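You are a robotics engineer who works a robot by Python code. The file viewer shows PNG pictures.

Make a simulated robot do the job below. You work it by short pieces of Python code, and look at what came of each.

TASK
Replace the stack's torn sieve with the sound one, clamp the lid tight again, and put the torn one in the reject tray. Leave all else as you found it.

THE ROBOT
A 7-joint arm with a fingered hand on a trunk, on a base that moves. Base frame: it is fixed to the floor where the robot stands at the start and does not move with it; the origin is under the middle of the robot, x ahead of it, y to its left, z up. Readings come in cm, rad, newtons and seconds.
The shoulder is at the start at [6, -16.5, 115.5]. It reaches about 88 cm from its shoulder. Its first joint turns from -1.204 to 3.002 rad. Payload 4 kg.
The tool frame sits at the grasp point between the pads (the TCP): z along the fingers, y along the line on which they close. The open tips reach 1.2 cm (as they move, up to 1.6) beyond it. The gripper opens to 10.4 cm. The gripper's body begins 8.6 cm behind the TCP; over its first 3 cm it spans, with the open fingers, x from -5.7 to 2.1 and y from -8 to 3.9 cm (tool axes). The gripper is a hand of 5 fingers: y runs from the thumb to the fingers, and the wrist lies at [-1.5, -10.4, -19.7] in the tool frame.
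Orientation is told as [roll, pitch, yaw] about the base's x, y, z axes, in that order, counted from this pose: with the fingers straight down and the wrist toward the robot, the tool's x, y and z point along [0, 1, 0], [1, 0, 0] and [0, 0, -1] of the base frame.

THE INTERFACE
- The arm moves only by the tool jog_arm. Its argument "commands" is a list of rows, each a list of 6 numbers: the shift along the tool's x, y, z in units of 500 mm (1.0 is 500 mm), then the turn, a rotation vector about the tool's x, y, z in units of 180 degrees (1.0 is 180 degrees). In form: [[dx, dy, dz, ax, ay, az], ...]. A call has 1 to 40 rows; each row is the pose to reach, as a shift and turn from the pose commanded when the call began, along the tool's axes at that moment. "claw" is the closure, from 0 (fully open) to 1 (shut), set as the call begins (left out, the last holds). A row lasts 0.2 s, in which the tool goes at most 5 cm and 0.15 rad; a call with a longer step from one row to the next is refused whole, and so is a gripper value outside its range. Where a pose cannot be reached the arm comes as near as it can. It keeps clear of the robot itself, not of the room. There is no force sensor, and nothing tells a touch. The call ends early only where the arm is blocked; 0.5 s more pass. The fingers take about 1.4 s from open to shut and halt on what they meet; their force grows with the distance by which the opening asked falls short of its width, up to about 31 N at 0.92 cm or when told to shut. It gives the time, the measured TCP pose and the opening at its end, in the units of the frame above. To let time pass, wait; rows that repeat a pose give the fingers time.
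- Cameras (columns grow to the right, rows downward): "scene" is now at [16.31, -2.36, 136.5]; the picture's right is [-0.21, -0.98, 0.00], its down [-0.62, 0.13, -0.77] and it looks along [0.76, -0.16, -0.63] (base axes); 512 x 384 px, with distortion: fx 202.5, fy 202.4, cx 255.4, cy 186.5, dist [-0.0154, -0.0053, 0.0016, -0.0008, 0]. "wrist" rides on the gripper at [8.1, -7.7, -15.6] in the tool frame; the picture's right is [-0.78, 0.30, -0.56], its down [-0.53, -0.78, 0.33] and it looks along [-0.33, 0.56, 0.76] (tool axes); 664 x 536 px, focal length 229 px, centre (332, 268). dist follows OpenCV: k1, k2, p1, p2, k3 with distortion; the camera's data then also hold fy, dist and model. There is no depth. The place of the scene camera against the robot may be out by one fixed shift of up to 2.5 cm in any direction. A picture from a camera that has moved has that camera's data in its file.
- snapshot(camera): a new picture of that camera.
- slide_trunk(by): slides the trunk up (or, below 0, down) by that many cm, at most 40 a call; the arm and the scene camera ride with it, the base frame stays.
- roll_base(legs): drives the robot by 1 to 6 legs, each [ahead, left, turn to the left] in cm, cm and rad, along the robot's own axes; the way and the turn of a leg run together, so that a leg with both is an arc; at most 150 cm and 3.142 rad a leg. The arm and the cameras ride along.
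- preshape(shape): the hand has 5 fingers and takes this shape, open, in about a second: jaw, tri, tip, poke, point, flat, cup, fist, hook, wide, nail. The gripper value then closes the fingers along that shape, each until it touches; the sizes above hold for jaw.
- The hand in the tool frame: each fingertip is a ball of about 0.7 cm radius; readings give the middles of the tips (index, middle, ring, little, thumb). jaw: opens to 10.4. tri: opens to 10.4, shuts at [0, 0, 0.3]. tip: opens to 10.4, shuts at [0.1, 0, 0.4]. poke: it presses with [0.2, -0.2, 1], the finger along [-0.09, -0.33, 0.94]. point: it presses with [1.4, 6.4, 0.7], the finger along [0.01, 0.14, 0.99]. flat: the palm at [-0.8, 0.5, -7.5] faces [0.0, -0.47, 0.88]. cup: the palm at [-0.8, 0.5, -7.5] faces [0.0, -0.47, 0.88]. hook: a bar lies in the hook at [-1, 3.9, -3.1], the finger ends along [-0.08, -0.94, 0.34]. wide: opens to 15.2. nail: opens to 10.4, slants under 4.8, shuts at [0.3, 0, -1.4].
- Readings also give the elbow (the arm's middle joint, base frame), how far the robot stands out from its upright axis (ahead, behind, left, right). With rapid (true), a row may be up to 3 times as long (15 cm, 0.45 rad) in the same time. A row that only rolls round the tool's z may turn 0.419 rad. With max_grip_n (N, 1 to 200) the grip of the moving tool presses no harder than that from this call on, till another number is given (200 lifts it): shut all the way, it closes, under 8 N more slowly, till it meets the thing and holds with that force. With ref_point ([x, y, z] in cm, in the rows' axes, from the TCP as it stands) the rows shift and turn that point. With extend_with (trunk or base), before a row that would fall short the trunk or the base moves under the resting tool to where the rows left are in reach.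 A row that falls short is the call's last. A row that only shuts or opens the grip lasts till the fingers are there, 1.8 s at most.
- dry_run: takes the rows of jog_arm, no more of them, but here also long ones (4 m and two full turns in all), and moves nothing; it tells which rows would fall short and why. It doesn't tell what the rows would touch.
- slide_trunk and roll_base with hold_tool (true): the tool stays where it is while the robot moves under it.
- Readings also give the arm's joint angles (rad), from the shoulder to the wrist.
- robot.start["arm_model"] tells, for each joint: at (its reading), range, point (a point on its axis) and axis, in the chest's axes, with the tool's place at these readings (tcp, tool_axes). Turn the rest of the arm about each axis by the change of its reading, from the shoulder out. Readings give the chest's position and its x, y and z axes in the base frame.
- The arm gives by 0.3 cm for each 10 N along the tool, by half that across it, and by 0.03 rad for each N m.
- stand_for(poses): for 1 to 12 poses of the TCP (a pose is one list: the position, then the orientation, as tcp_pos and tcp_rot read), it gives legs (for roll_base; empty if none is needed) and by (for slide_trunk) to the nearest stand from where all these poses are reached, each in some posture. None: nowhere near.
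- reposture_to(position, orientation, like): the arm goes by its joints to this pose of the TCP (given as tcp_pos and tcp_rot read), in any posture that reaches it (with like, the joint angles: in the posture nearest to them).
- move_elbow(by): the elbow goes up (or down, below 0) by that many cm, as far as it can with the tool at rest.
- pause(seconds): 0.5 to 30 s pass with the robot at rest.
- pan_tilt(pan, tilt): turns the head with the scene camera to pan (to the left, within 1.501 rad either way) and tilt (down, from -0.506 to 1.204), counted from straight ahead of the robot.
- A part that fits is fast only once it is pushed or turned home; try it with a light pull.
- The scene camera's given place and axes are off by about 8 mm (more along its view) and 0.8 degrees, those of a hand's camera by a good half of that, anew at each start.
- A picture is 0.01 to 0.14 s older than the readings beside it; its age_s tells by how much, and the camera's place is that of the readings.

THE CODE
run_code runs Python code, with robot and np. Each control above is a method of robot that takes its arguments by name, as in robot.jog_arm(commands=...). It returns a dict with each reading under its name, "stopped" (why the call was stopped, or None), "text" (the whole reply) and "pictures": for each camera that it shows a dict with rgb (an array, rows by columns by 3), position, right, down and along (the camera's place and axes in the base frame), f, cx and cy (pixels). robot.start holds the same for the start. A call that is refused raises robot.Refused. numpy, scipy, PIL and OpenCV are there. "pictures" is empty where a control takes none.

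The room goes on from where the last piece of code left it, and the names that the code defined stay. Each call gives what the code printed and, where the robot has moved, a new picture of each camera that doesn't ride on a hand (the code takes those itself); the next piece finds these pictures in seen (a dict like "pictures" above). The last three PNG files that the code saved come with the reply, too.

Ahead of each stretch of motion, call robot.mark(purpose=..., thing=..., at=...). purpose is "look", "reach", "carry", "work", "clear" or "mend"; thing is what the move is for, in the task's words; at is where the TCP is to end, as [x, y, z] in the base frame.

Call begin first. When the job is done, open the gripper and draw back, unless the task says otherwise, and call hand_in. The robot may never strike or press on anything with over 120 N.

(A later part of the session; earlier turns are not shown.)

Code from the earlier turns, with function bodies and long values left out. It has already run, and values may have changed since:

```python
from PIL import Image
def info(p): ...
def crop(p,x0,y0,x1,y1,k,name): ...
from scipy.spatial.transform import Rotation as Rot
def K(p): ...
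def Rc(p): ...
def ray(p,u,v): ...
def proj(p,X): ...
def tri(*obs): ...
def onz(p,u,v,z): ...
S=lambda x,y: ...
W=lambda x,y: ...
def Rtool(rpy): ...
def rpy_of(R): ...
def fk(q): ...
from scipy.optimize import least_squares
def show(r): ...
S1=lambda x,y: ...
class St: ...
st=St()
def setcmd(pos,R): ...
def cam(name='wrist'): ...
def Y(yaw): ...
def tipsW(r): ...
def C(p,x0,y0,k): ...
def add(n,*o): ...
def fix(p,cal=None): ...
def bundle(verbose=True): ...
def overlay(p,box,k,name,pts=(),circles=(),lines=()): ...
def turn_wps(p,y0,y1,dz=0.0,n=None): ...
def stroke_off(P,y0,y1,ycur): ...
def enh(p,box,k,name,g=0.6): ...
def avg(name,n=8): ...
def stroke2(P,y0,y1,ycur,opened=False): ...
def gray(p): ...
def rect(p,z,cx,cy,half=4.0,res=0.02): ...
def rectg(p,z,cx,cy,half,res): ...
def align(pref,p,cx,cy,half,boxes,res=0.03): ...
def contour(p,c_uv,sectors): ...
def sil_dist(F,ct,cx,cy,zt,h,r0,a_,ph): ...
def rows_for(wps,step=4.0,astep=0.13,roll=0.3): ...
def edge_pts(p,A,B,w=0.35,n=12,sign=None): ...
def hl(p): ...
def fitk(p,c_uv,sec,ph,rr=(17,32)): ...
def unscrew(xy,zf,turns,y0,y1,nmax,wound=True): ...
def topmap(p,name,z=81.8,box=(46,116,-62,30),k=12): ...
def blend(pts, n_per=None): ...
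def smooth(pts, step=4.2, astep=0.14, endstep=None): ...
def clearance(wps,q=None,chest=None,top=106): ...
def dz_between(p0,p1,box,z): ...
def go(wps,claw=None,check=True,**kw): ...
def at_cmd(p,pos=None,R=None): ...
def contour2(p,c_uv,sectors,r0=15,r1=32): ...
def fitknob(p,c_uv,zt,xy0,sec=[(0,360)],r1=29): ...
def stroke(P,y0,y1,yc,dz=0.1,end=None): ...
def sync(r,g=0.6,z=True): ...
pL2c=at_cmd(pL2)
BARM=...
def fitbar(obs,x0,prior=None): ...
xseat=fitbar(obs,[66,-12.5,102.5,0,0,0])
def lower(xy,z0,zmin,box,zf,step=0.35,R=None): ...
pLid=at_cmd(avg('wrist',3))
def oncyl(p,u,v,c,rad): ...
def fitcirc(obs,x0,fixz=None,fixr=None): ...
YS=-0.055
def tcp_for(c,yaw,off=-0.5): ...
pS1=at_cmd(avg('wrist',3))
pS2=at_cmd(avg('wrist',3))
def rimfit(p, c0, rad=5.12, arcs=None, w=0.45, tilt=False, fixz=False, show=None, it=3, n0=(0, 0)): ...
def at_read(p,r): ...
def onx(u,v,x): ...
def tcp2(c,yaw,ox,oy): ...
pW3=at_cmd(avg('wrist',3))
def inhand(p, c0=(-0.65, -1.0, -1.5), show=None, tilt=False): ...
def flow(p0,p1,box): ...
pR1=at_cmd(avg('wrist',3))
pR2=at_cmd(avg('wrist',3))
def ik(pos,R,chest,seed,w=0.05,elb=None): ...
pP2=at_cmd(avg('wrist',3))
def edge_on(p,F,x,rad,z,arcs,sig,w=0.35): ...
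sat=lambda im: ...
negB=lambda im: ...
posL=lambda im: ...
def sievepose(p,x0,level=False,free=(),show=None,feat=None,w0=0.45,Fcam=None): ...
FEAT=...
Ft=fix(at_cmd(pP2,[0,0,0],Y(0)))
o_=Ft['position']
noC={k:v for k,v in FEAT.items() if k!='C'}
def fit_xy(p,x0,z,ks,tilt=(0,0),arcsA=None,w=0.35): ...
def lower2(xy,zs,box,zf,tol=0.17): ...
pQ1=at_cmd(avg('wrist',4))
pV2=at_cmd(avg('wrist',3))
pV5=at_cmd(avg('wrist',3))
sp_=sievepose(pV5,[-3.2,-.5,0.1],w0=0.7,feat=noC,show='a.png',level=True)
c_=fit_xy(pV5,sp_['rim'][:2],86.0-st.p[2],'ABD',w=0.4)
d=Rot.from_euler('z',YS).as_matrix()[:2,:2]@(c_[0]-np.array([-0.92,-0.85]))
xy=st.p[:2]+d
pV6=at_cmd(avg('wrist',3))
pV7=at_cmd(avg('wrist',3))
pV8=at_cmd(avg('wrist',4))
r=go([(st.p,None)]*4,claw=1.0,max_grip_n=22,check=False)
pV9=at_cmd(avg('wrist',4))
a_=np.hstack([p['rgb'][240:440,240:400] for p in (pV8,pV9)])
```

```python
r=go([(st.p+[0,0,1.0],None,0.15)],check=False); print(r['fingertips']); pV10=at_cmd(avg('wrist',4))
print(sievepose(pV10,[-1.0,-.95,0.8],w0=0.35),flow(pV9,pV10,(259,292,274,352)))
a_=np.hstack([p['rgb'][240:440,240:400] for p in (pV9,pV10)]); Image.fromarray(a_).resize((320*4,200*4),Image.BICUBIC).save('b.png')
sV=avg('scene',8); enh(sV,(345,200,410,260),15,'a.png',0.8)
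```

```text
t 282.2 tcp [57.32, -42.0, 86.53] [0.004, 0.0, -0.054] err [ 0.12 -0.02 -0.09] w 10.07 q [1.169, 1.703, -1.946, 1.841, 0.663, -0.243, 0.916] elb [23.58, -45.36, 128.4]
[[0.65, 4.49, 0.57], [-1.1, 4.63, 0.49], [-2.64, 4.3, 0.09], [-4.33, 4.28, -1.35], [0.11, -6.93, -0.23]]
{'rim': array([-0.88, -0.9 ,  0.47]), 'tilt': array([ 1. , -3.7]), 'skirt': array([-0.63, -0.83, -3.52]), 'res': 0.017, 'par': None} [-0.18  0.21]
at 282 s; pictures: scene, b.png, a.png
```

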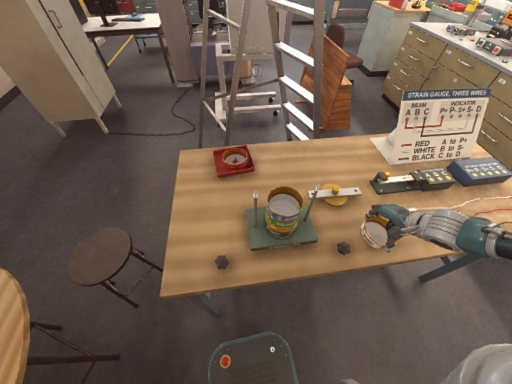

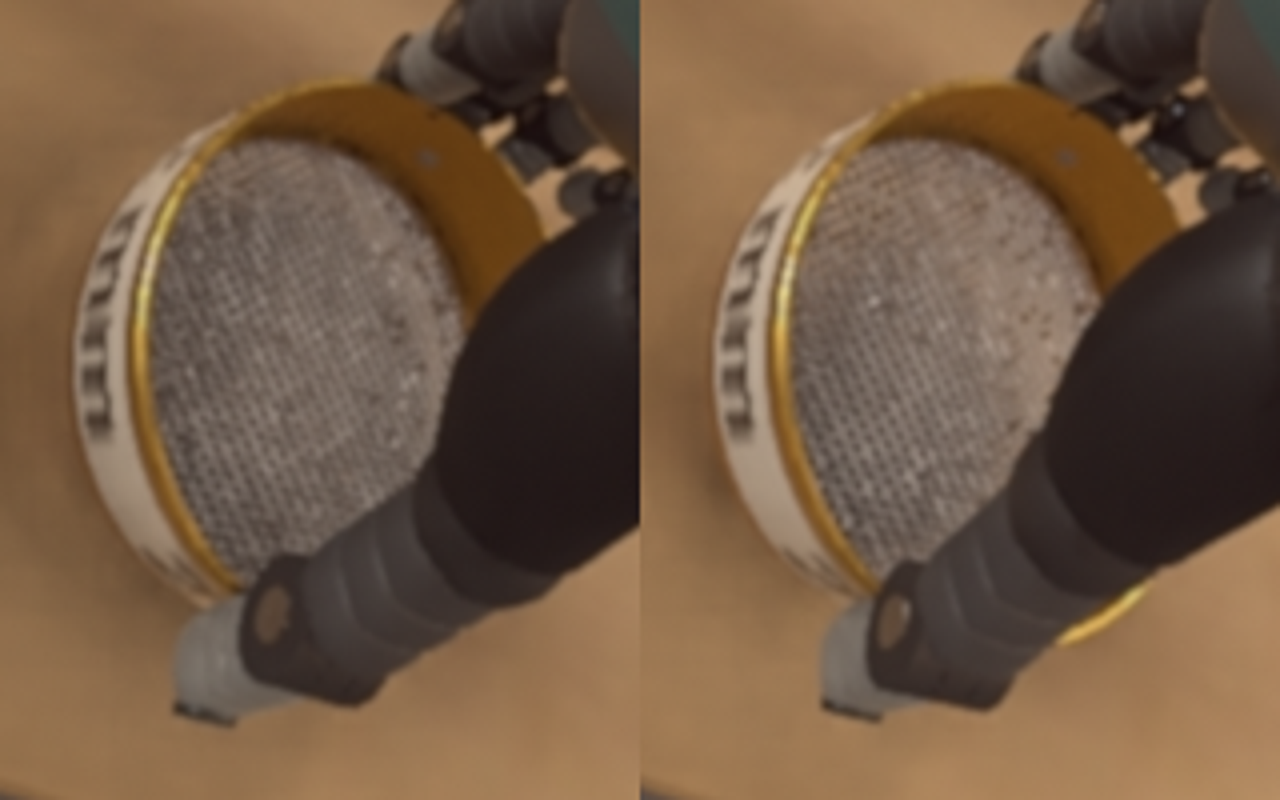

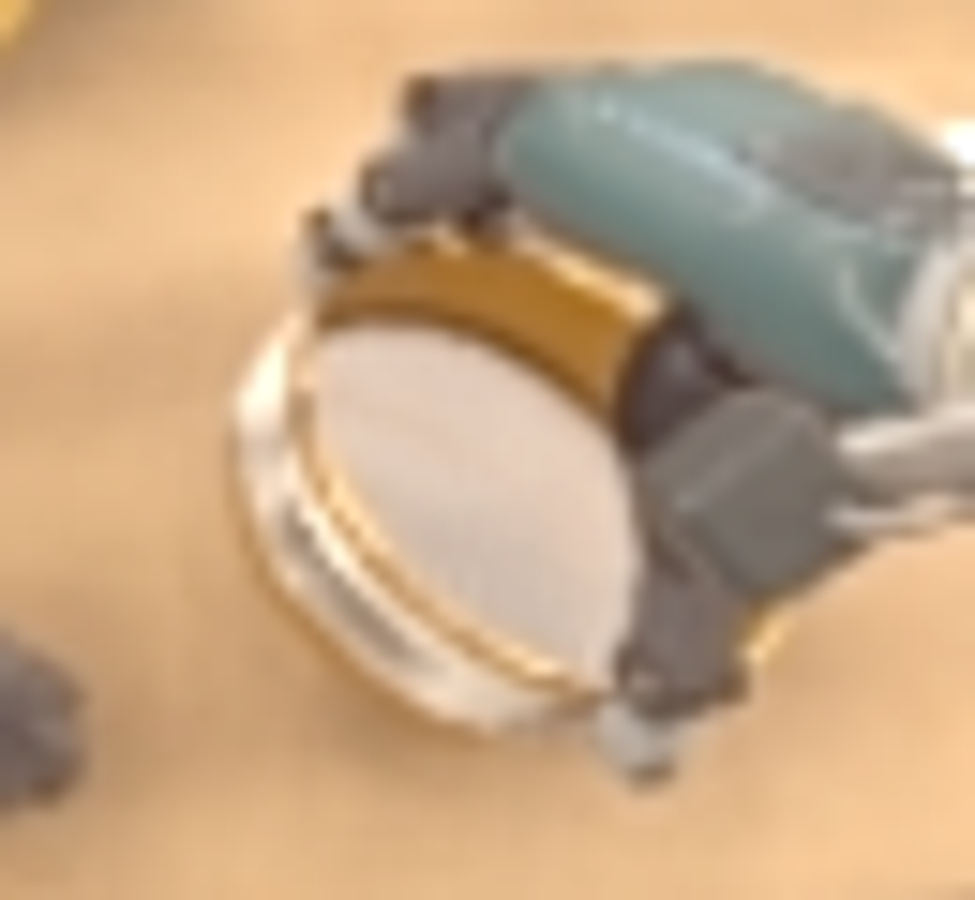

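```python
g_=np.array([67.1,-11.95])
wps=smooth([[*st.p,YS],[58,-41.5,98,YS],[62,-34,108.5,YS],[*g_,108.5,YS],[*g_,105,YS]],step=3.0)+[([*g_,103.0],Y(YS),1.0)]; clearance(wps,top=103.5)
r=go(wps,astep=0.15); sync(r,0.5); pV11=at_cmd(avg('wrist',5)); sV11=avg('scene',6); print(r['fingertips'],flow(pV10,pV11,(259,292,274,352)))
print(sievepose(pV11,[-1.0,-.95,0.8],w0=0.35,show='b.png')); print(sievepose(pV7,[-1.0,-.95,1.2],w0=0.35,show='c.png'))
crop(pV11,200,200,440,440,4,'a.png')
```

```text
min axis distance 16.4 at 17 ik err 0.01 joint margin 0.19 end q [ 1.21  1.12 -1.36  2.29  0.76 -1.37  1.27] elbow [ 42.06 -41.45 122.63]
t 286.5 tcp [67.02, -11.84, 102.78] [0.002, 0.0, -0.054] err [-0.08  0.11 -0.22] w 10.06 q [1.264, 1.127, -1.429, 2.306, 0.759, -1.358, 1.304] elb [42.19, -41.15, 123.15]
[[0.65, 4.49, 0.57], [-1.1, 4.63, 0.49], [-2.64, 4.3, 0.09], [-4.33, 4.28, -1.35], [0.11, -6.85, -0.2]] [ 0.22 -0.42]
{'rim': array([-0.71, -0.95,  0.2 ]), 'tilt': array([ 1.2, -3.4]), 'skirt': array([-0.48, -0.86, -3.79]), 'res': 0.021, 'par': None}
{'rim': array([-0.85, -0.92,  0.69]), 'tilt': array([-3.1, -1.7]), 'skirt': array([-0.74, -1.14, -3.3 ]), 'res': 0.015, 'par': None}
at 286 s; pictures: scene, b.png, c.png, a.png
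```

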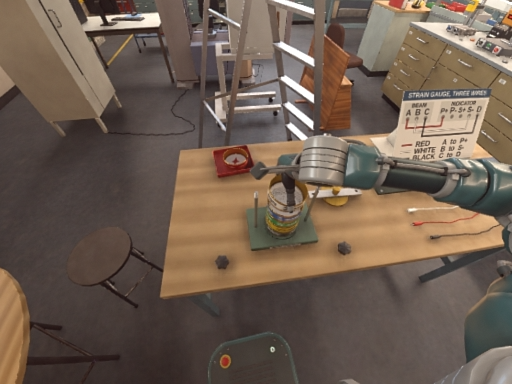

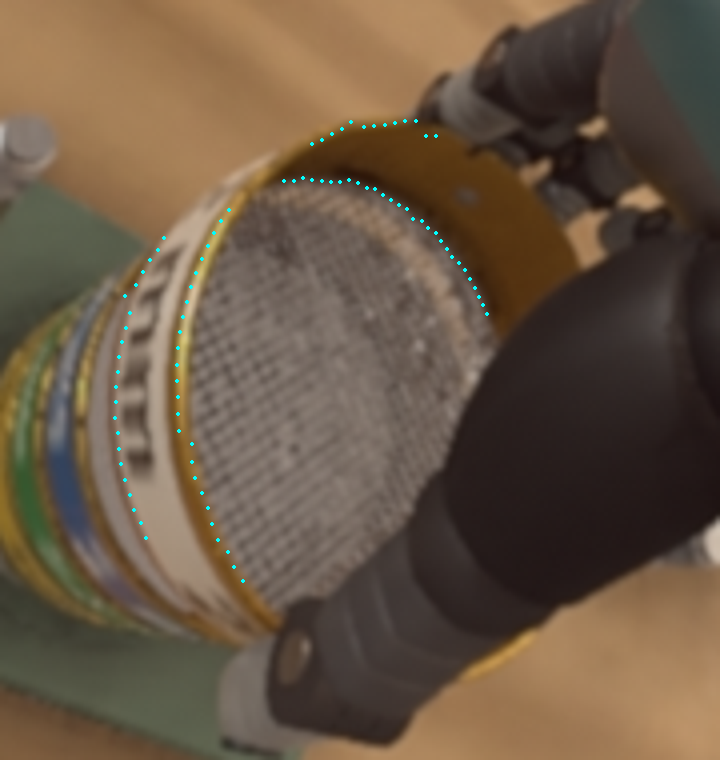

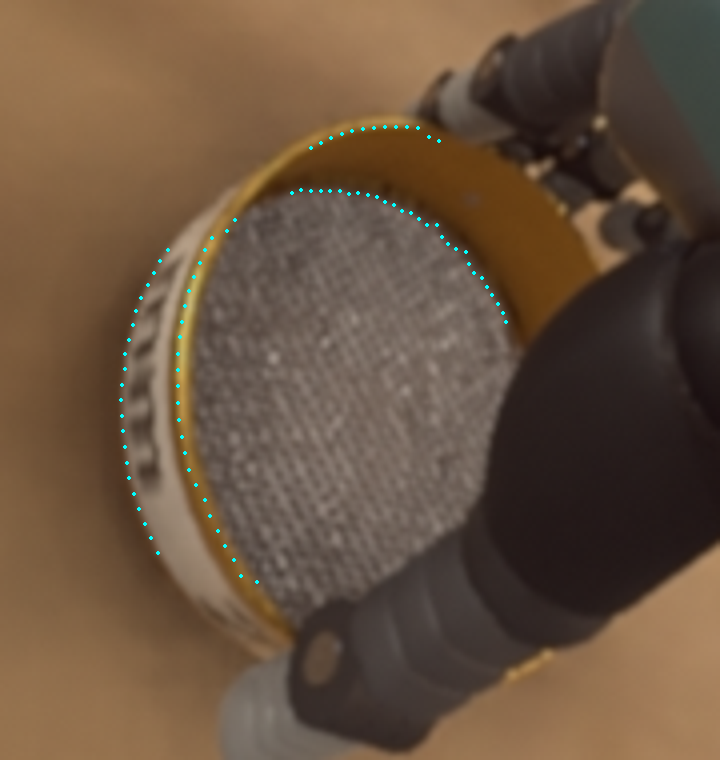

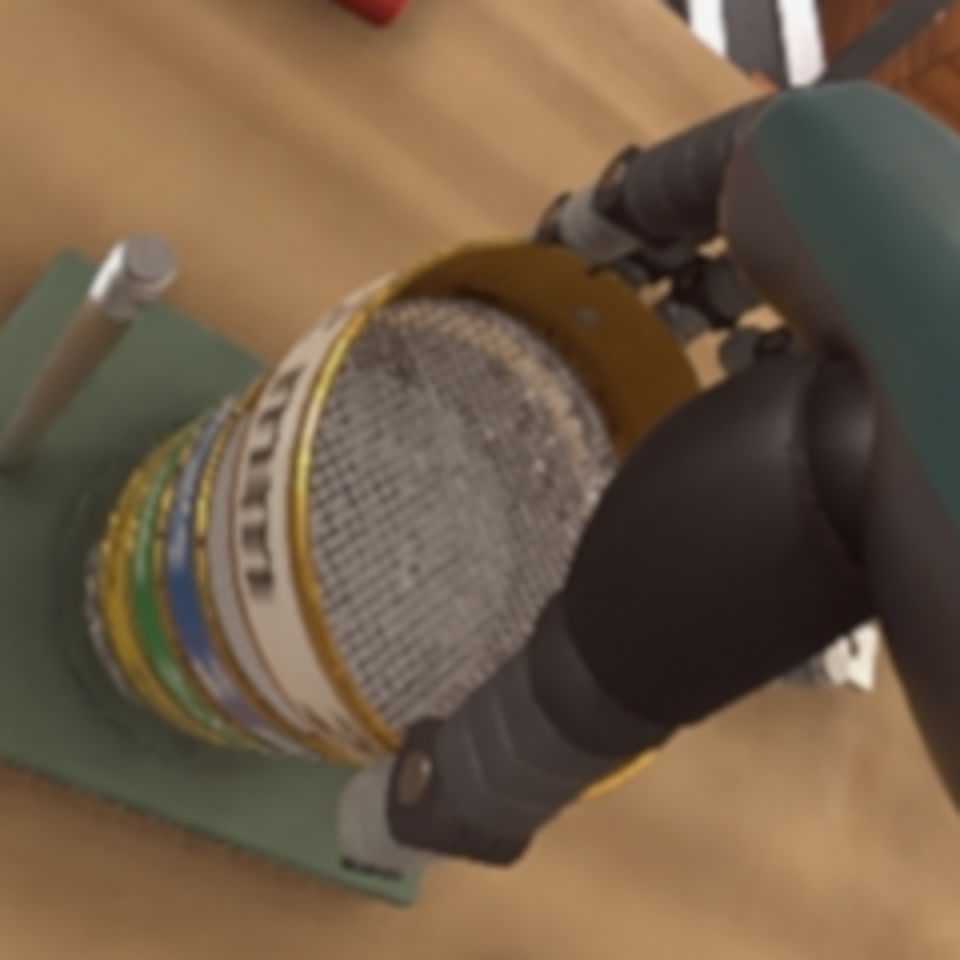

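```python
FEAT['A']['sig']=sat; FEAT['B']['sig']=sat; FEAT['A']['r']=5.1; FEAT['B']['r']=4.9; FEAT['D']['arcs']=[(32,58)]
cal=[(pP2,[-0.88,-0.85,1.53],'ABC'),(pR2,[-1.07,-0.9,1.62],'AB'),(pW3,[-1.07,-1.05,1.63],'ABC'),(pS2,[0.19,-0.89,0.85],'ABC'),(pS1,[-0.04,-0.87,-4.4],'AB'),(pR1,[-1.0,-0.8,-3.07],'AB'),(pV2,[-0.9,-0.8,1.55],'ABC'),(pV6,[-0.78,-0.93,1.42],'ABC'),(pV7,[-1.08,-0.98,1.40],'ABC')]
XY=[np.array(c_[1][:2],float) for c_ in cal]
for w in (0.35,0.22):
    DD=[]
    for (p,x0,ks),xy in zip(cal,XY):
        x=np.r_[xy,x0[2],0,0]; DD.append({k:np.array([ray(Ft,u,v)[1] for u,v in edge_on(p,Ft,x,FEAT[k]['r'],FEAT[k]['z'],FEAT[k]['arcs'],FEAT[k]['sig'],w)]) for k in ks})
    def f(y):
        pr={'A':(y[0],0),'B':(y[2],y[3]),'C':(y[5],y[4])}; res=[]
        for i,D in enumerate(DD):
            for k in D:
                z=cal[i][1][2]+y[6+3*i+2]+pr[k][1]; Pn=o_+D[k]*((z-o_[2])/D[k][:,2])[:,None]; res.append(np.hypot(Pn[:,0]-y[6+3*i],Pn[:,1]-y[7+3*i])-pr[k][0])
        return np.concatenate(res+[y[8::3]*1.0,[(y[5]-y[0]-0.25)*1,y[1]-5.2]])
    s_=least_squares(f,np.r_[5.1,5.2,4.9,-3.5,-2.6,5.4,np.concatenate([np.r_[xy,0] for xy in XY])],loss='cauchy',f_scale=0.025); y=s_.x
    FEAT['A']['r'],_,FEAT['B']['r'],FEAT['B']['z'],FEAT['C']['z'],FEAT['C']['r']=y[:6]; XY=[y[6+3*i:8+3*i] for i in range(len(cal))]
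print(y[:6],y[6:].reshape(-1,3).round(2).tolist(),np.median(abs(s_.fun)))
ABC={k:FEAT[k] for k in 'ABC'}
for nme,p,x0 in [('P2',pP2,[-.9,-.8,1.5]),('W3',pW3,[-1.1,-1,1.6]),('V2',pV2,[-.9,-.8,1.5]),('V6',pV6,[-.8,-.9,1.4]),('V7',pV7,[-1.1,-1,1.4]),('V10',pV10,[-1.1,-.95,1.0,0.04,-0.03]),('V11',pV11,[-1.1,-.95,1.0,0.04,-0.03])]:
    print(nme,sievepose(p,x0,feat=ABC,w0=0.3,show={'V11':'b.png'}.get(nme)))
print('blue',fit_xy(pV11,[-1.0,-.8],97.95-102.85,'A',arcsA=[(90,165)],w=0.3),fit_xy(pQ1,[-1,-.8],-3.07,'A',arcsA=[(90,165)]),fit_xy(pQ1,[-1,-.8],-3.07,'AB'))
```

```text
[ 5.03  5.2   4.79 -2.95 -2.41  5.35] [[-0.94, -0.72, -0.05], [-1.19, -0.75, 0.01], [-1.21, -0.9, 0.11], [0.08, -0.76, 0.14], [-0.1, -0.69, -0.0], [-1.1, -0.62, 0.02], [-0.93, -0.63, -0.0], [-0.93, -0.68, -0.0], [-1.17, -0.76, -0.01]] 0.01645138528659773
P2 {'rim': array([-0.72, -0.85,  0.86]), 'tilt': array([ 0.2, -1.2]), 'skirt': array([-0.64, -0.84, -3.14]), 'res': 0.011, 'par': None}
W3 {'rim': array([-1.18, -0.93,  1.62]), 'tilt': array([-0.3, -0.6]), 'skirt': array([-1.14, -0.95, -2.38]), 'res': 0.01, 'par': None}
V2 {'rim': array([-0.97, -0.58,  1.73]), 'tilt': array([-0.2,  1. ]), 'skirt': array([-1.03, -0.59, -2.27]), 'res': 0.011, 'par': None}
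V6 {'rim': array([-0.96, -0.66,  1.49]), 'tilt': array([-0. ,  0.5]), 'skirt': array([-0.99, -0.66, -2.51]), 'res': 0.023, 'par': None}
V7 {'rim': array([-1.18, -0.75,  1.42]), 'tilt': array([-0.1,  0.5]), 'skirt': array([-1.21, -0.76, -2.58]), 'res': 0.022, 'par': None}
V10 {'rim': array([-1.17, -0.71,  1.17]), 'tilt': array([ 4.3, -1. ]), 'skirt': array([-1.1 , -0.4 , -2.82]), 'res': 0.019, 'par': None}
V11 {'rim': array([-1.02, -0.86,  0.59]), 'tilt': array([ 5.1, -3. ]), 'skirt': array([-0.8 , -0.5 , -3.38]), 'res': 0.022, 'par': None}
blue (array([-0.91, -0.83]), array([-0.91, -0.83]), 0.007) (array([-1.08, -0.63]), array([-1.08, -0.63]), 0.01) (array([-1.07, -0.62]), array([-1.07, -0.62]), 0.018)
at 286 s; pictures: b.png
```

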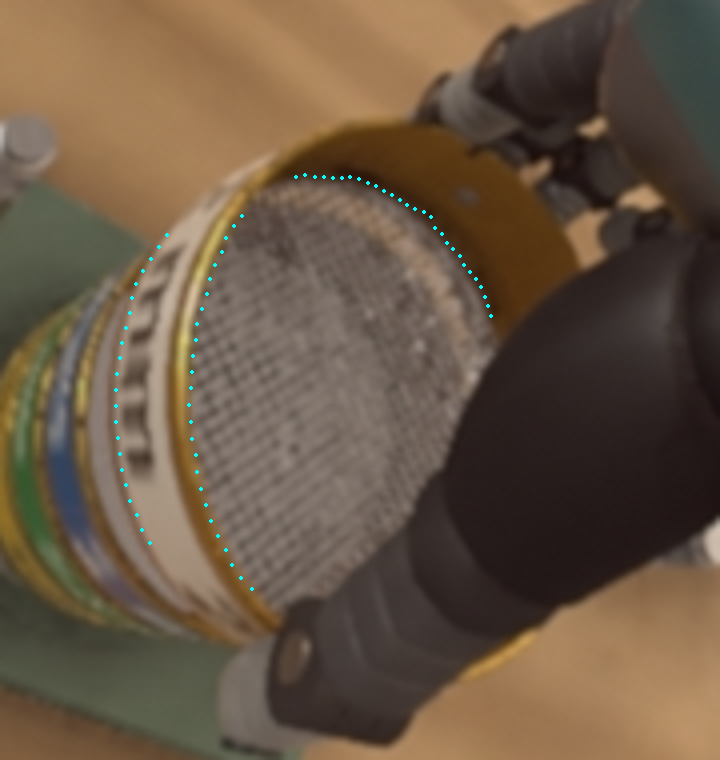

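```python
def base_rim(p,c0,z,arcs,w=0.3):
    F=fix(p); o=F['position']; x=np.r_[c0,z,0,0]
    for w_ in (w,0.2):
        D=np.array([ray(F,u,v)[1] for u,v in edge_on(p,F,x,FEAT['A']['r'],0,arcs,sat,w_)]); Pn=o+D*((z-o[2])/D[:,2])[:,None]
        s_=least_squares(lambda y:np.hypot(Pn[:,0]-y[0],Pn[:,1]-y[1])-FEAT['A']['r'],x[:2],loss='cauchy',f_scale=0.025); x[:2]=s_.x
    return x[:2].round(2),round(float(np.median(abs(s_.fun))),3)
hrim=np.array([-1.12,-0.76,1.0]); Rz=Rot.from_euler('z',YS).as_matrix()
Rfix=Rz@Rot.from_rotvec(np.radians([4.4,-1.6,0])).as_matrix().T     # rotation of the yaw-0 hand frame
Rh=Rfix@Y(0); P=np.array([66.05,-12.62,102.5])-Rfix@hrim
r=go([(P,Rh,0.6)],astep=0.04,check=False); sync(r,0.3); pV12=at_cmd(avg('wrist',5))
sp_=sievepose(pV12,[-1.1,-.8,1.0,0.075,-0.03],feat=ABC,w0=0.3); print(sp_)
h_=fit_xy(pV12,[-1.1,-.8],1.0,'ABC',(4.4,-1.6),w=0.25); Mh=st.R@Y(0).T
print('held rim',st.p+Mh@np.r_[h_[0],1.0],'blue',base_rim(pV12,[66.05,-12.6],97.95,[(95,165)],0.22),h_)
crop(pV12,200,200,440,440,4,'a.png'); sV=avg('scene',6); enh(sV,(245,165,325,250),11,'b.png',0.9)
```

```text
t 287.4 tcp [67.18, -12.06, 101.42] [-0.077, 0.024, -0.054] err [ 0.   -0.06  0.01] w 10.06 q [1.257, 1.072, -1.457, 2.272, 0.731, -1.426, 1.286] elb [43.87, -40.25, 122.96]
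{'rim': array([-1.05, -0.84,  0.71]), 'tilt': array([ 5., -3.]), 'skirt': array([-0.84, -0.49, -3.27]), 'res': 0.016, 'par': None}
held rim [ 66.06 -12.63 102.5 ] blue (array([ 65.97, -12.66]), 0.008) (array([-1.11, -0.75]), array([-1.  , -0.45]), 0.027)
at 287 s; pictures: scene, a.png, b.png
```

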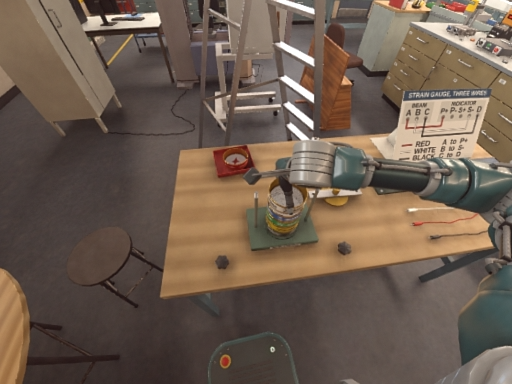

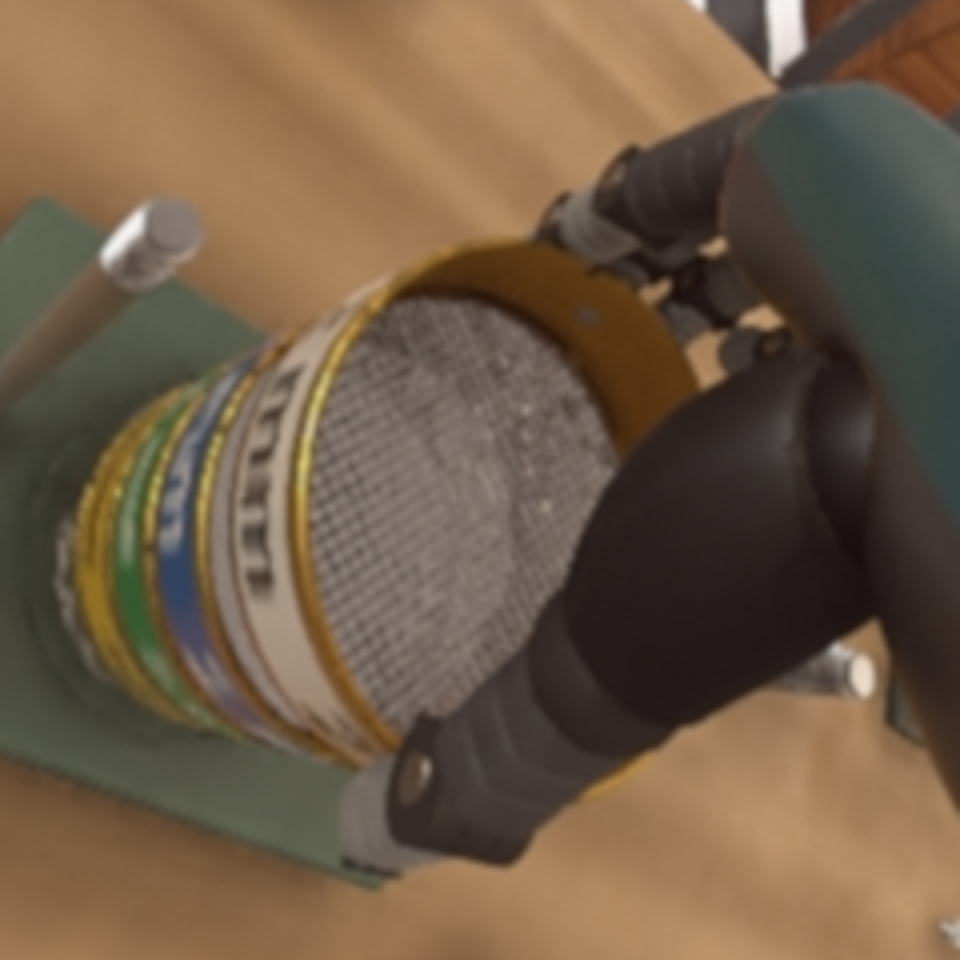

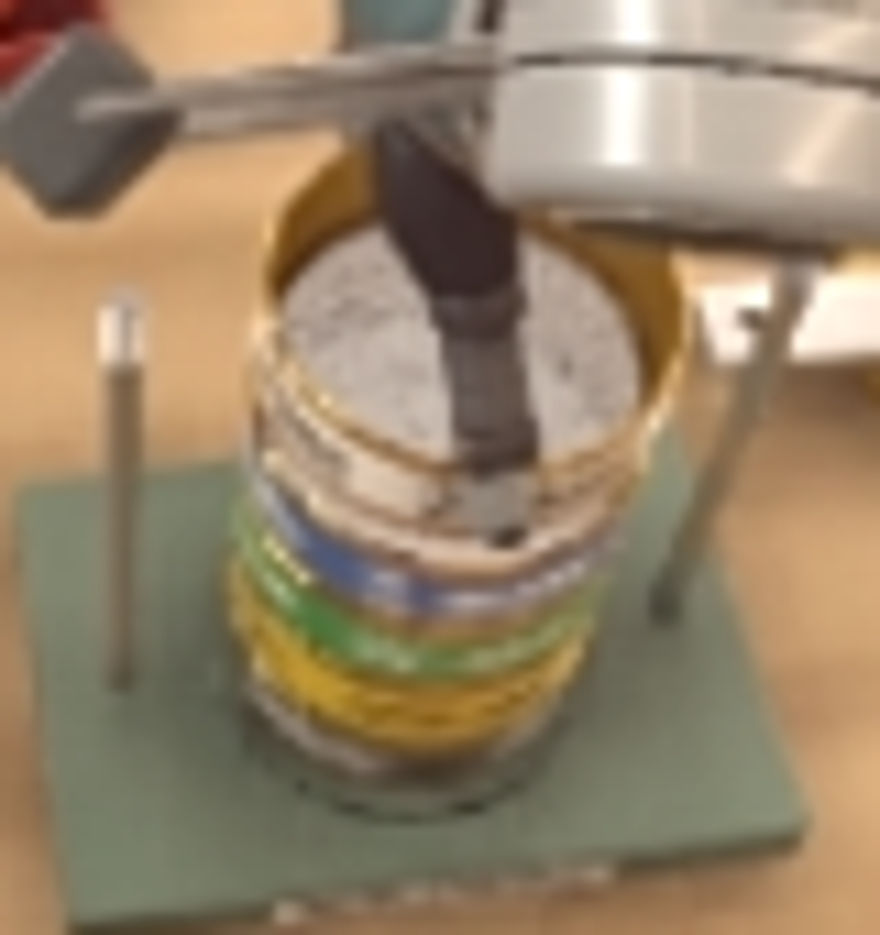

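```python
def lower3(xy,zs,box,zf,tol=0.17):
    p0=at_cmd(cam()); z=st.p[2]; tot=z
    for z1 in zs:
        r=go([([xy[0],xy[1],z1],None,0.3)],quiet=True,check=False); p1=at_cmd(cam()); d=dz_between(p0,p1,box,zf); tot+=d
        print('cmd',round(z1,2),'read',r['tcp_pos'],r['tcp_rot'],'moved',d,'of',round(z1-z,2))
        if d>(z1-z)+tol: return tot
        p0=p1;z=z1
xy=st.p[:2]+[-0.12,-0.03]
zc=lower3(xy,[100.8,100.4,100.0,99.7,99.45],(222,228,262,275),102.9); print(zc)
pV13=at_cmd(avg('wrist',4)); sp_=sievepose(pV13,[-1.1,-.8,1.1,0.075,-0.03],feat=ABC,w0=0.3); print(sp_)
crop(pV13,200,200,440,440,4,'a.png'); sV=avg('scene',6); enh(sV,(245,165,325,250),11,'b.png',0.9)
```

```text
cmd 100.8 read [67.02, -12.08, 100.79] [-0.076, 0.024, -0.056] moved -0.991 of -0.62
cmd 100.4 read [67.12, -11.96, 100.51] [-0.074, 0.023, -0.055] moved -0.285 of -0.4
cmd 100.0 read [67.08, -12.03, 100.22] [-0.074, 0.029, -0.058] moved -0.063 of -0.4
100.07665745454352
{'rim': array([-1.07, -0.74,  0.95]), 'tilt': array([ 4.4, -1.9]), 'skirt': array([-0.94, -0.43, -3.03]), 'res': 0.02, 'par': None}
at 290 s; pictures: scene, a.png, b.png
```

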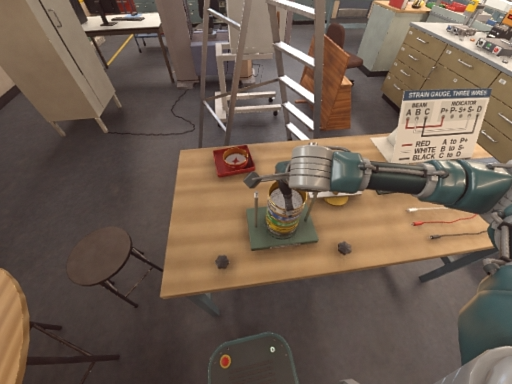

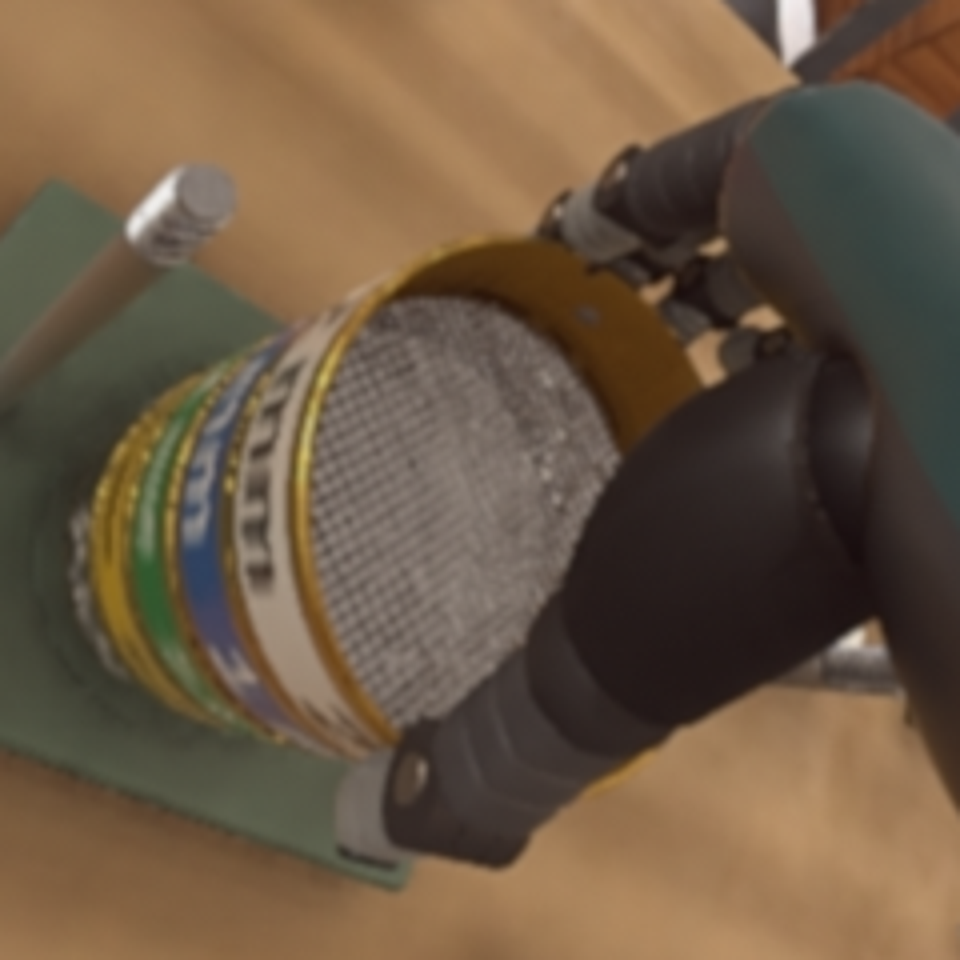

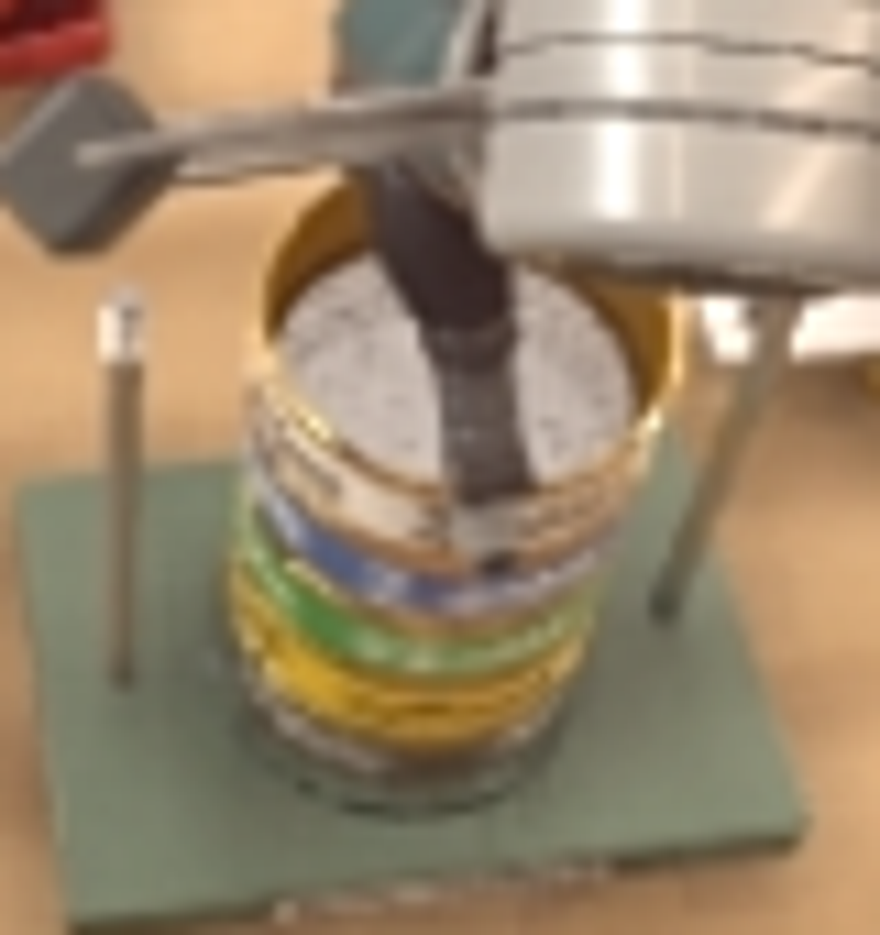

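```python
robot.mark(purpose='clear',thing='top sieve',at=[66.2,-12,105.5])
r=go([([*st.p[:2],100.25],None)]*5,claw=0.04,check=False); print(r['fingertips'])
r=go([([*st.p[:2],102.5],None,1.2),([66.23,-11.96,105.5],Y(YS),1.5)],check=False); sync(r,0.4); pV14=at_cmd(avg('wrist',4))
AB={k:FEAT[k] for k in 'AB'}
print(sievepose(pV14,[-0.1,-.7,-4.4],feat=ABC),sievepose(pS1,[-0.1,-.7,-4.4],feat=ABC),flow(pS1,pV14,(217,259,242,285)))
a_=np.hstack([p['rgb'][245:410,205:365] for p in (pS1,pV14)]); Image.fromarray(a_).resize((320*4,165*4),Image.BICUBIC).save('a.png')
```

```text
t 291.6 tcp [67.17, -12.02, 100.26] [-0.075, 0.025, -0.053] err [0.11 0.03 0.01] w 14.82 q [1.262, 1.07, -1.497, 2.264, 0.71, -1.403, 1.304] elb [43.66, -40.26, 122.84]
[[0.64, 7.85, -1.1], [-1.11, 7.88, -0.99], [-2.78, 8.04, -1.38], [-4.45, 7.38, -3.31], [0.08, -8.26, -1.52]]
t 293.2 tcp [66.28, -11.91, 105.47] [-0.002, 0.002, -0.053] err [ 0.05  0.05 -0.03] w 14.57 q [1.325, 1.143, -1.4, 2.34, 0.843, -1.41, 1.288] elb [41.92, -41.25, 124.51]
{'rim': array([-0.03, -0.85, -5.05]), 'tilt': array([ 0.4, -2.1]), 'skirt': array([ 0.11, -0.82, -9.04]), 'res': 0.021, 'par': None} {'rim': array([-0.08, -0.76, -4.58]), 'tilt': array([ 0.5, -0.9]), 'skirt': array([-0.02, -0.73, -8.58]), 'res': 0.013, 'par': None} [0.27 0.39]
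at 293 s; pictures: scene, a.png
```

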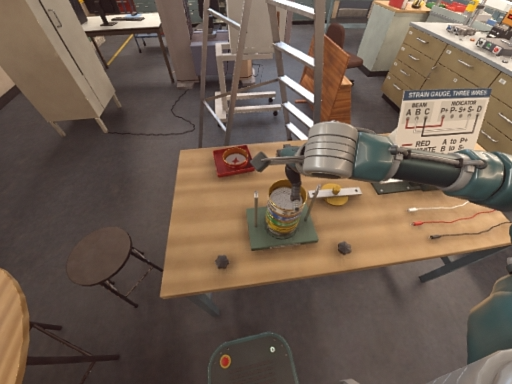

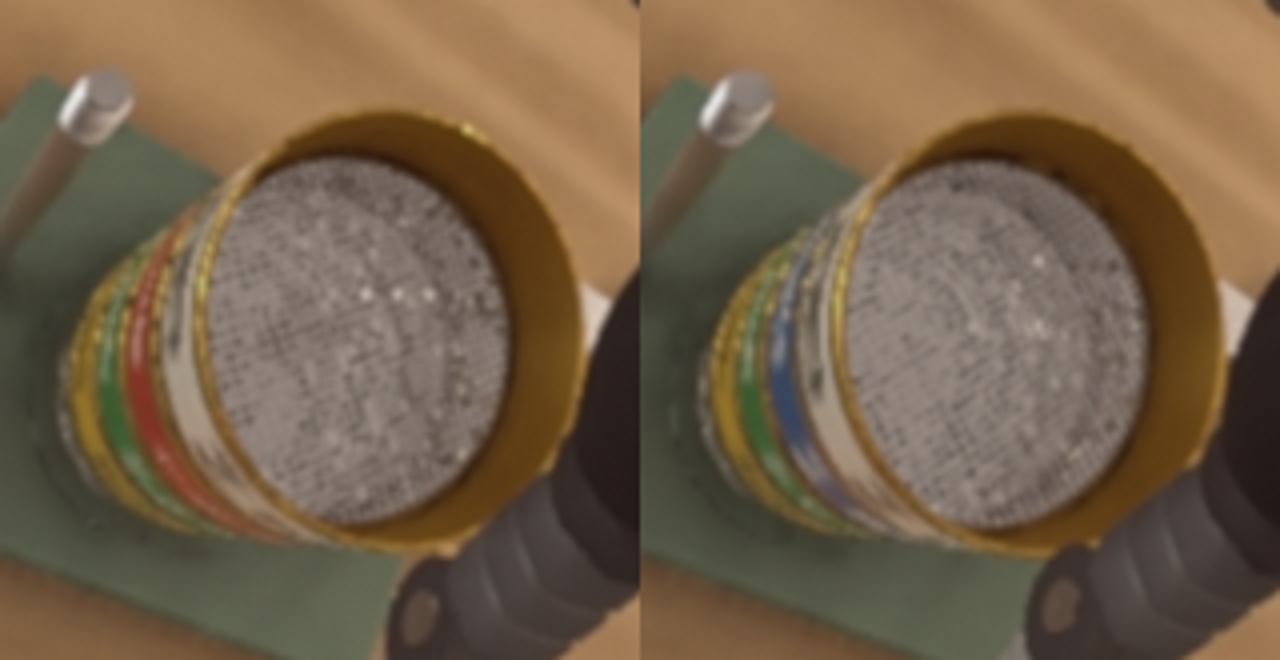

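```python
import inspect
ps=avg('scene',6); crop(ps,0,0,512,384,2.4,'s.png')
crop(pLid,200,180,440,500,4,'lid.png')
crop(pL2c,200,180,440,500,4,'l2.png')
print(st.r['text'])
```

```text
clock: 293.2
tcp_pos: [66.28, -11.91, 105.47]
tcp_rot: [-0.002, 0.002, -0.053]
grip_width: 14.57
shape: wide
fingertips: [[0.6, 7.96, -1.22], [-1.11, 7.88, -0.99], [-2.82, 8.13, -1.42], [-4.45, 7.38, -3.31], [-0.03, -8.02, -1.21]]
joint angles: [1.325, 1.143, -1.4, 2.34, 0.843, -1.41, 1.288]
elbow: [41.92, -41.25, 124.51]
joints allow a turn about the tool's z of: [1.745, -4.189]
trunk travel left (down, up): [-77.8, 13.2]
robot x, y, heading: [19.78, 4.87, 0.005]
stands out: [55.4, 24.0, 24.0, 53.5]
chest position: [20.28, 4.57, 128.18]
chest axes: [[1.0, 0.0079, -0.0019], [-0.0079, 1.0, 0.003], [0.0019, -0.003, 1.0]]
head pan, tilt: [-0.202, 0.901]
at 293 s; pictures: s.png, lid.png, l2.png
```

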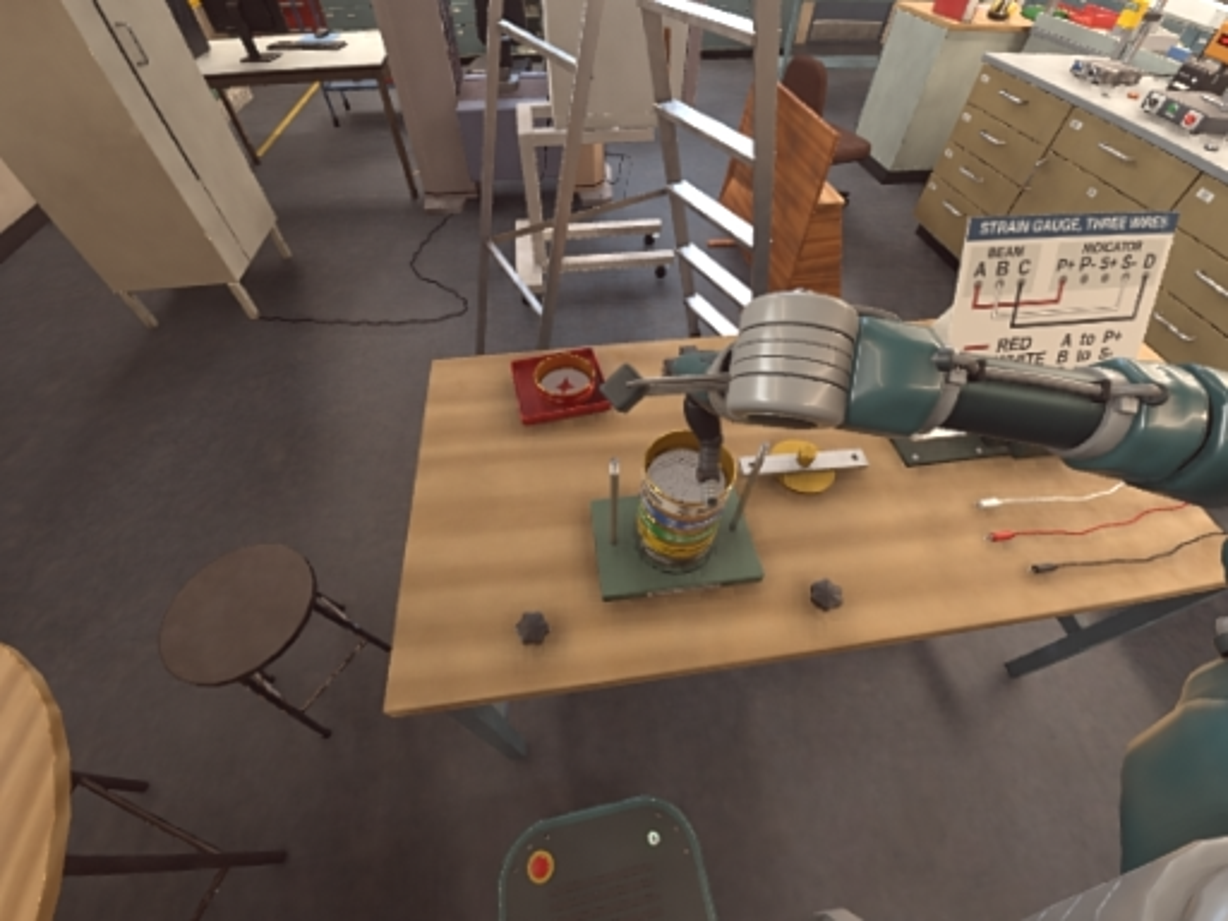

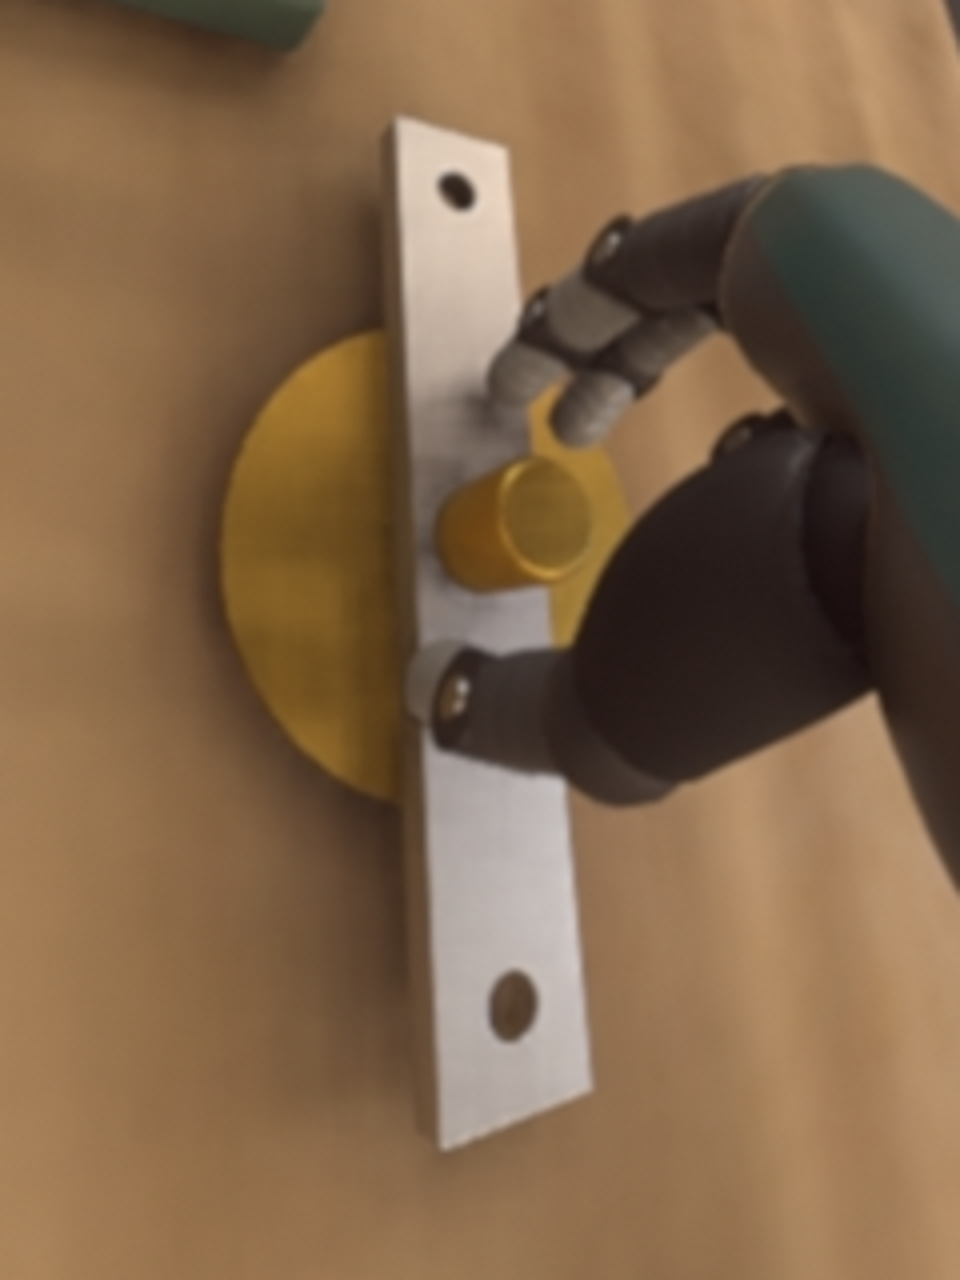

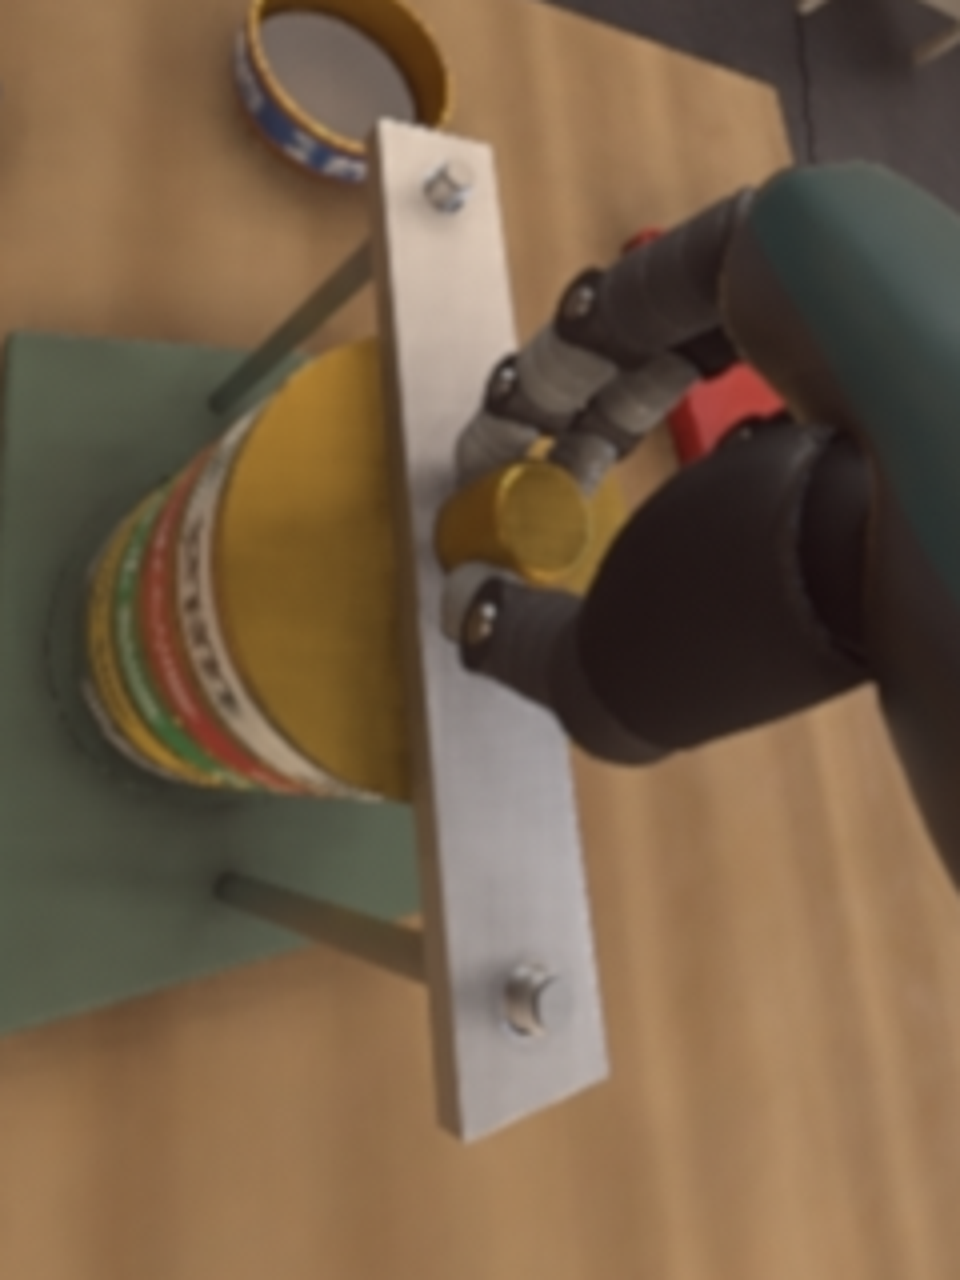

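```python
print(pLid['position'],pL2c['position'])
pLidc=at_cmd(pLid,(75.1,-36.5,85.5),Y(1.0))
c=C(pLidc,200,180,4)
xl=fitbar([('FL',c(398,115),1),('BL',c(507,148),1),('FR',c(443,1151),1),('BR',c(593,1089),1),('HL',c(457,191),1),('HR',c(513,1005),1),('TOP',c(546,519),1)],[75.1,-36.5,83.9,0,0,-0.09])
c=C(pL2c,200,180,4)
xs=fitbar([('FL',c(383,118),1),('BL',c(491,143),1),('FR',c(463,1143),1),('BR',c(610,1075),1),('TOP',c(542,520),1)],[66.1,-12.5,102.5,0,0,-0.05])
print(xseat)
w=smooth([[*st.p,-0.055],[68.5,-16,107.8,0.15],[73.5,-29,107,0.6],[75.1,-36.5,99,0.9],[75.1,-36.5,89,0.96]])
print(len(w)); clearance(w,top=103.5)
print(robot.dry_run(commands=rows_for(w,4,0.15,0.3)[0])['text'])
overlay(ps,(290,160,380,220),10,'s.png',pts=[xl[:3]+Rot.from_rotvec(xl[3:]).apply(BARM[k]) for k in BARM])
```

```text
[ 64.01 -38.67 101.06] [ 54.99 -14.61 119.68]
pos [ 75.16 -36.66  84.06] rot deg [ 0.56 -0.92 -5.39] sd [0.05 0.05 0.07] [0.57 1.66 0.39] res 1.1
pos [ 66.2  -12.64 102.51] rot deg [ 0.28 -2.17 -3.14] sd [0.06 0.05 0.08] [0.6  1.7  0.41] res 0.6
[ 66.2  -12.64 102.51   0.    -0.04  -0.05]
10
min axis distance 17.4 at 9 ik err 0.01 joint margin 0.25 end q [ 0.99  1.12 -1.29  1.06  2.15 -0.98 -1.35] elbow [ 40.47 -41.56 119.52]
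every row is in reach
fingertips at the last pose, as now bent (base frame): [[79.2, -29.7, 90.2], [80.5, -30.7, 90.0], [82.0, -31.5, 90.4], [82.9, -33.0, 92.3], [70.5, -43.1, 90.2]]
at 293 s; pictures: scene, s.png
```

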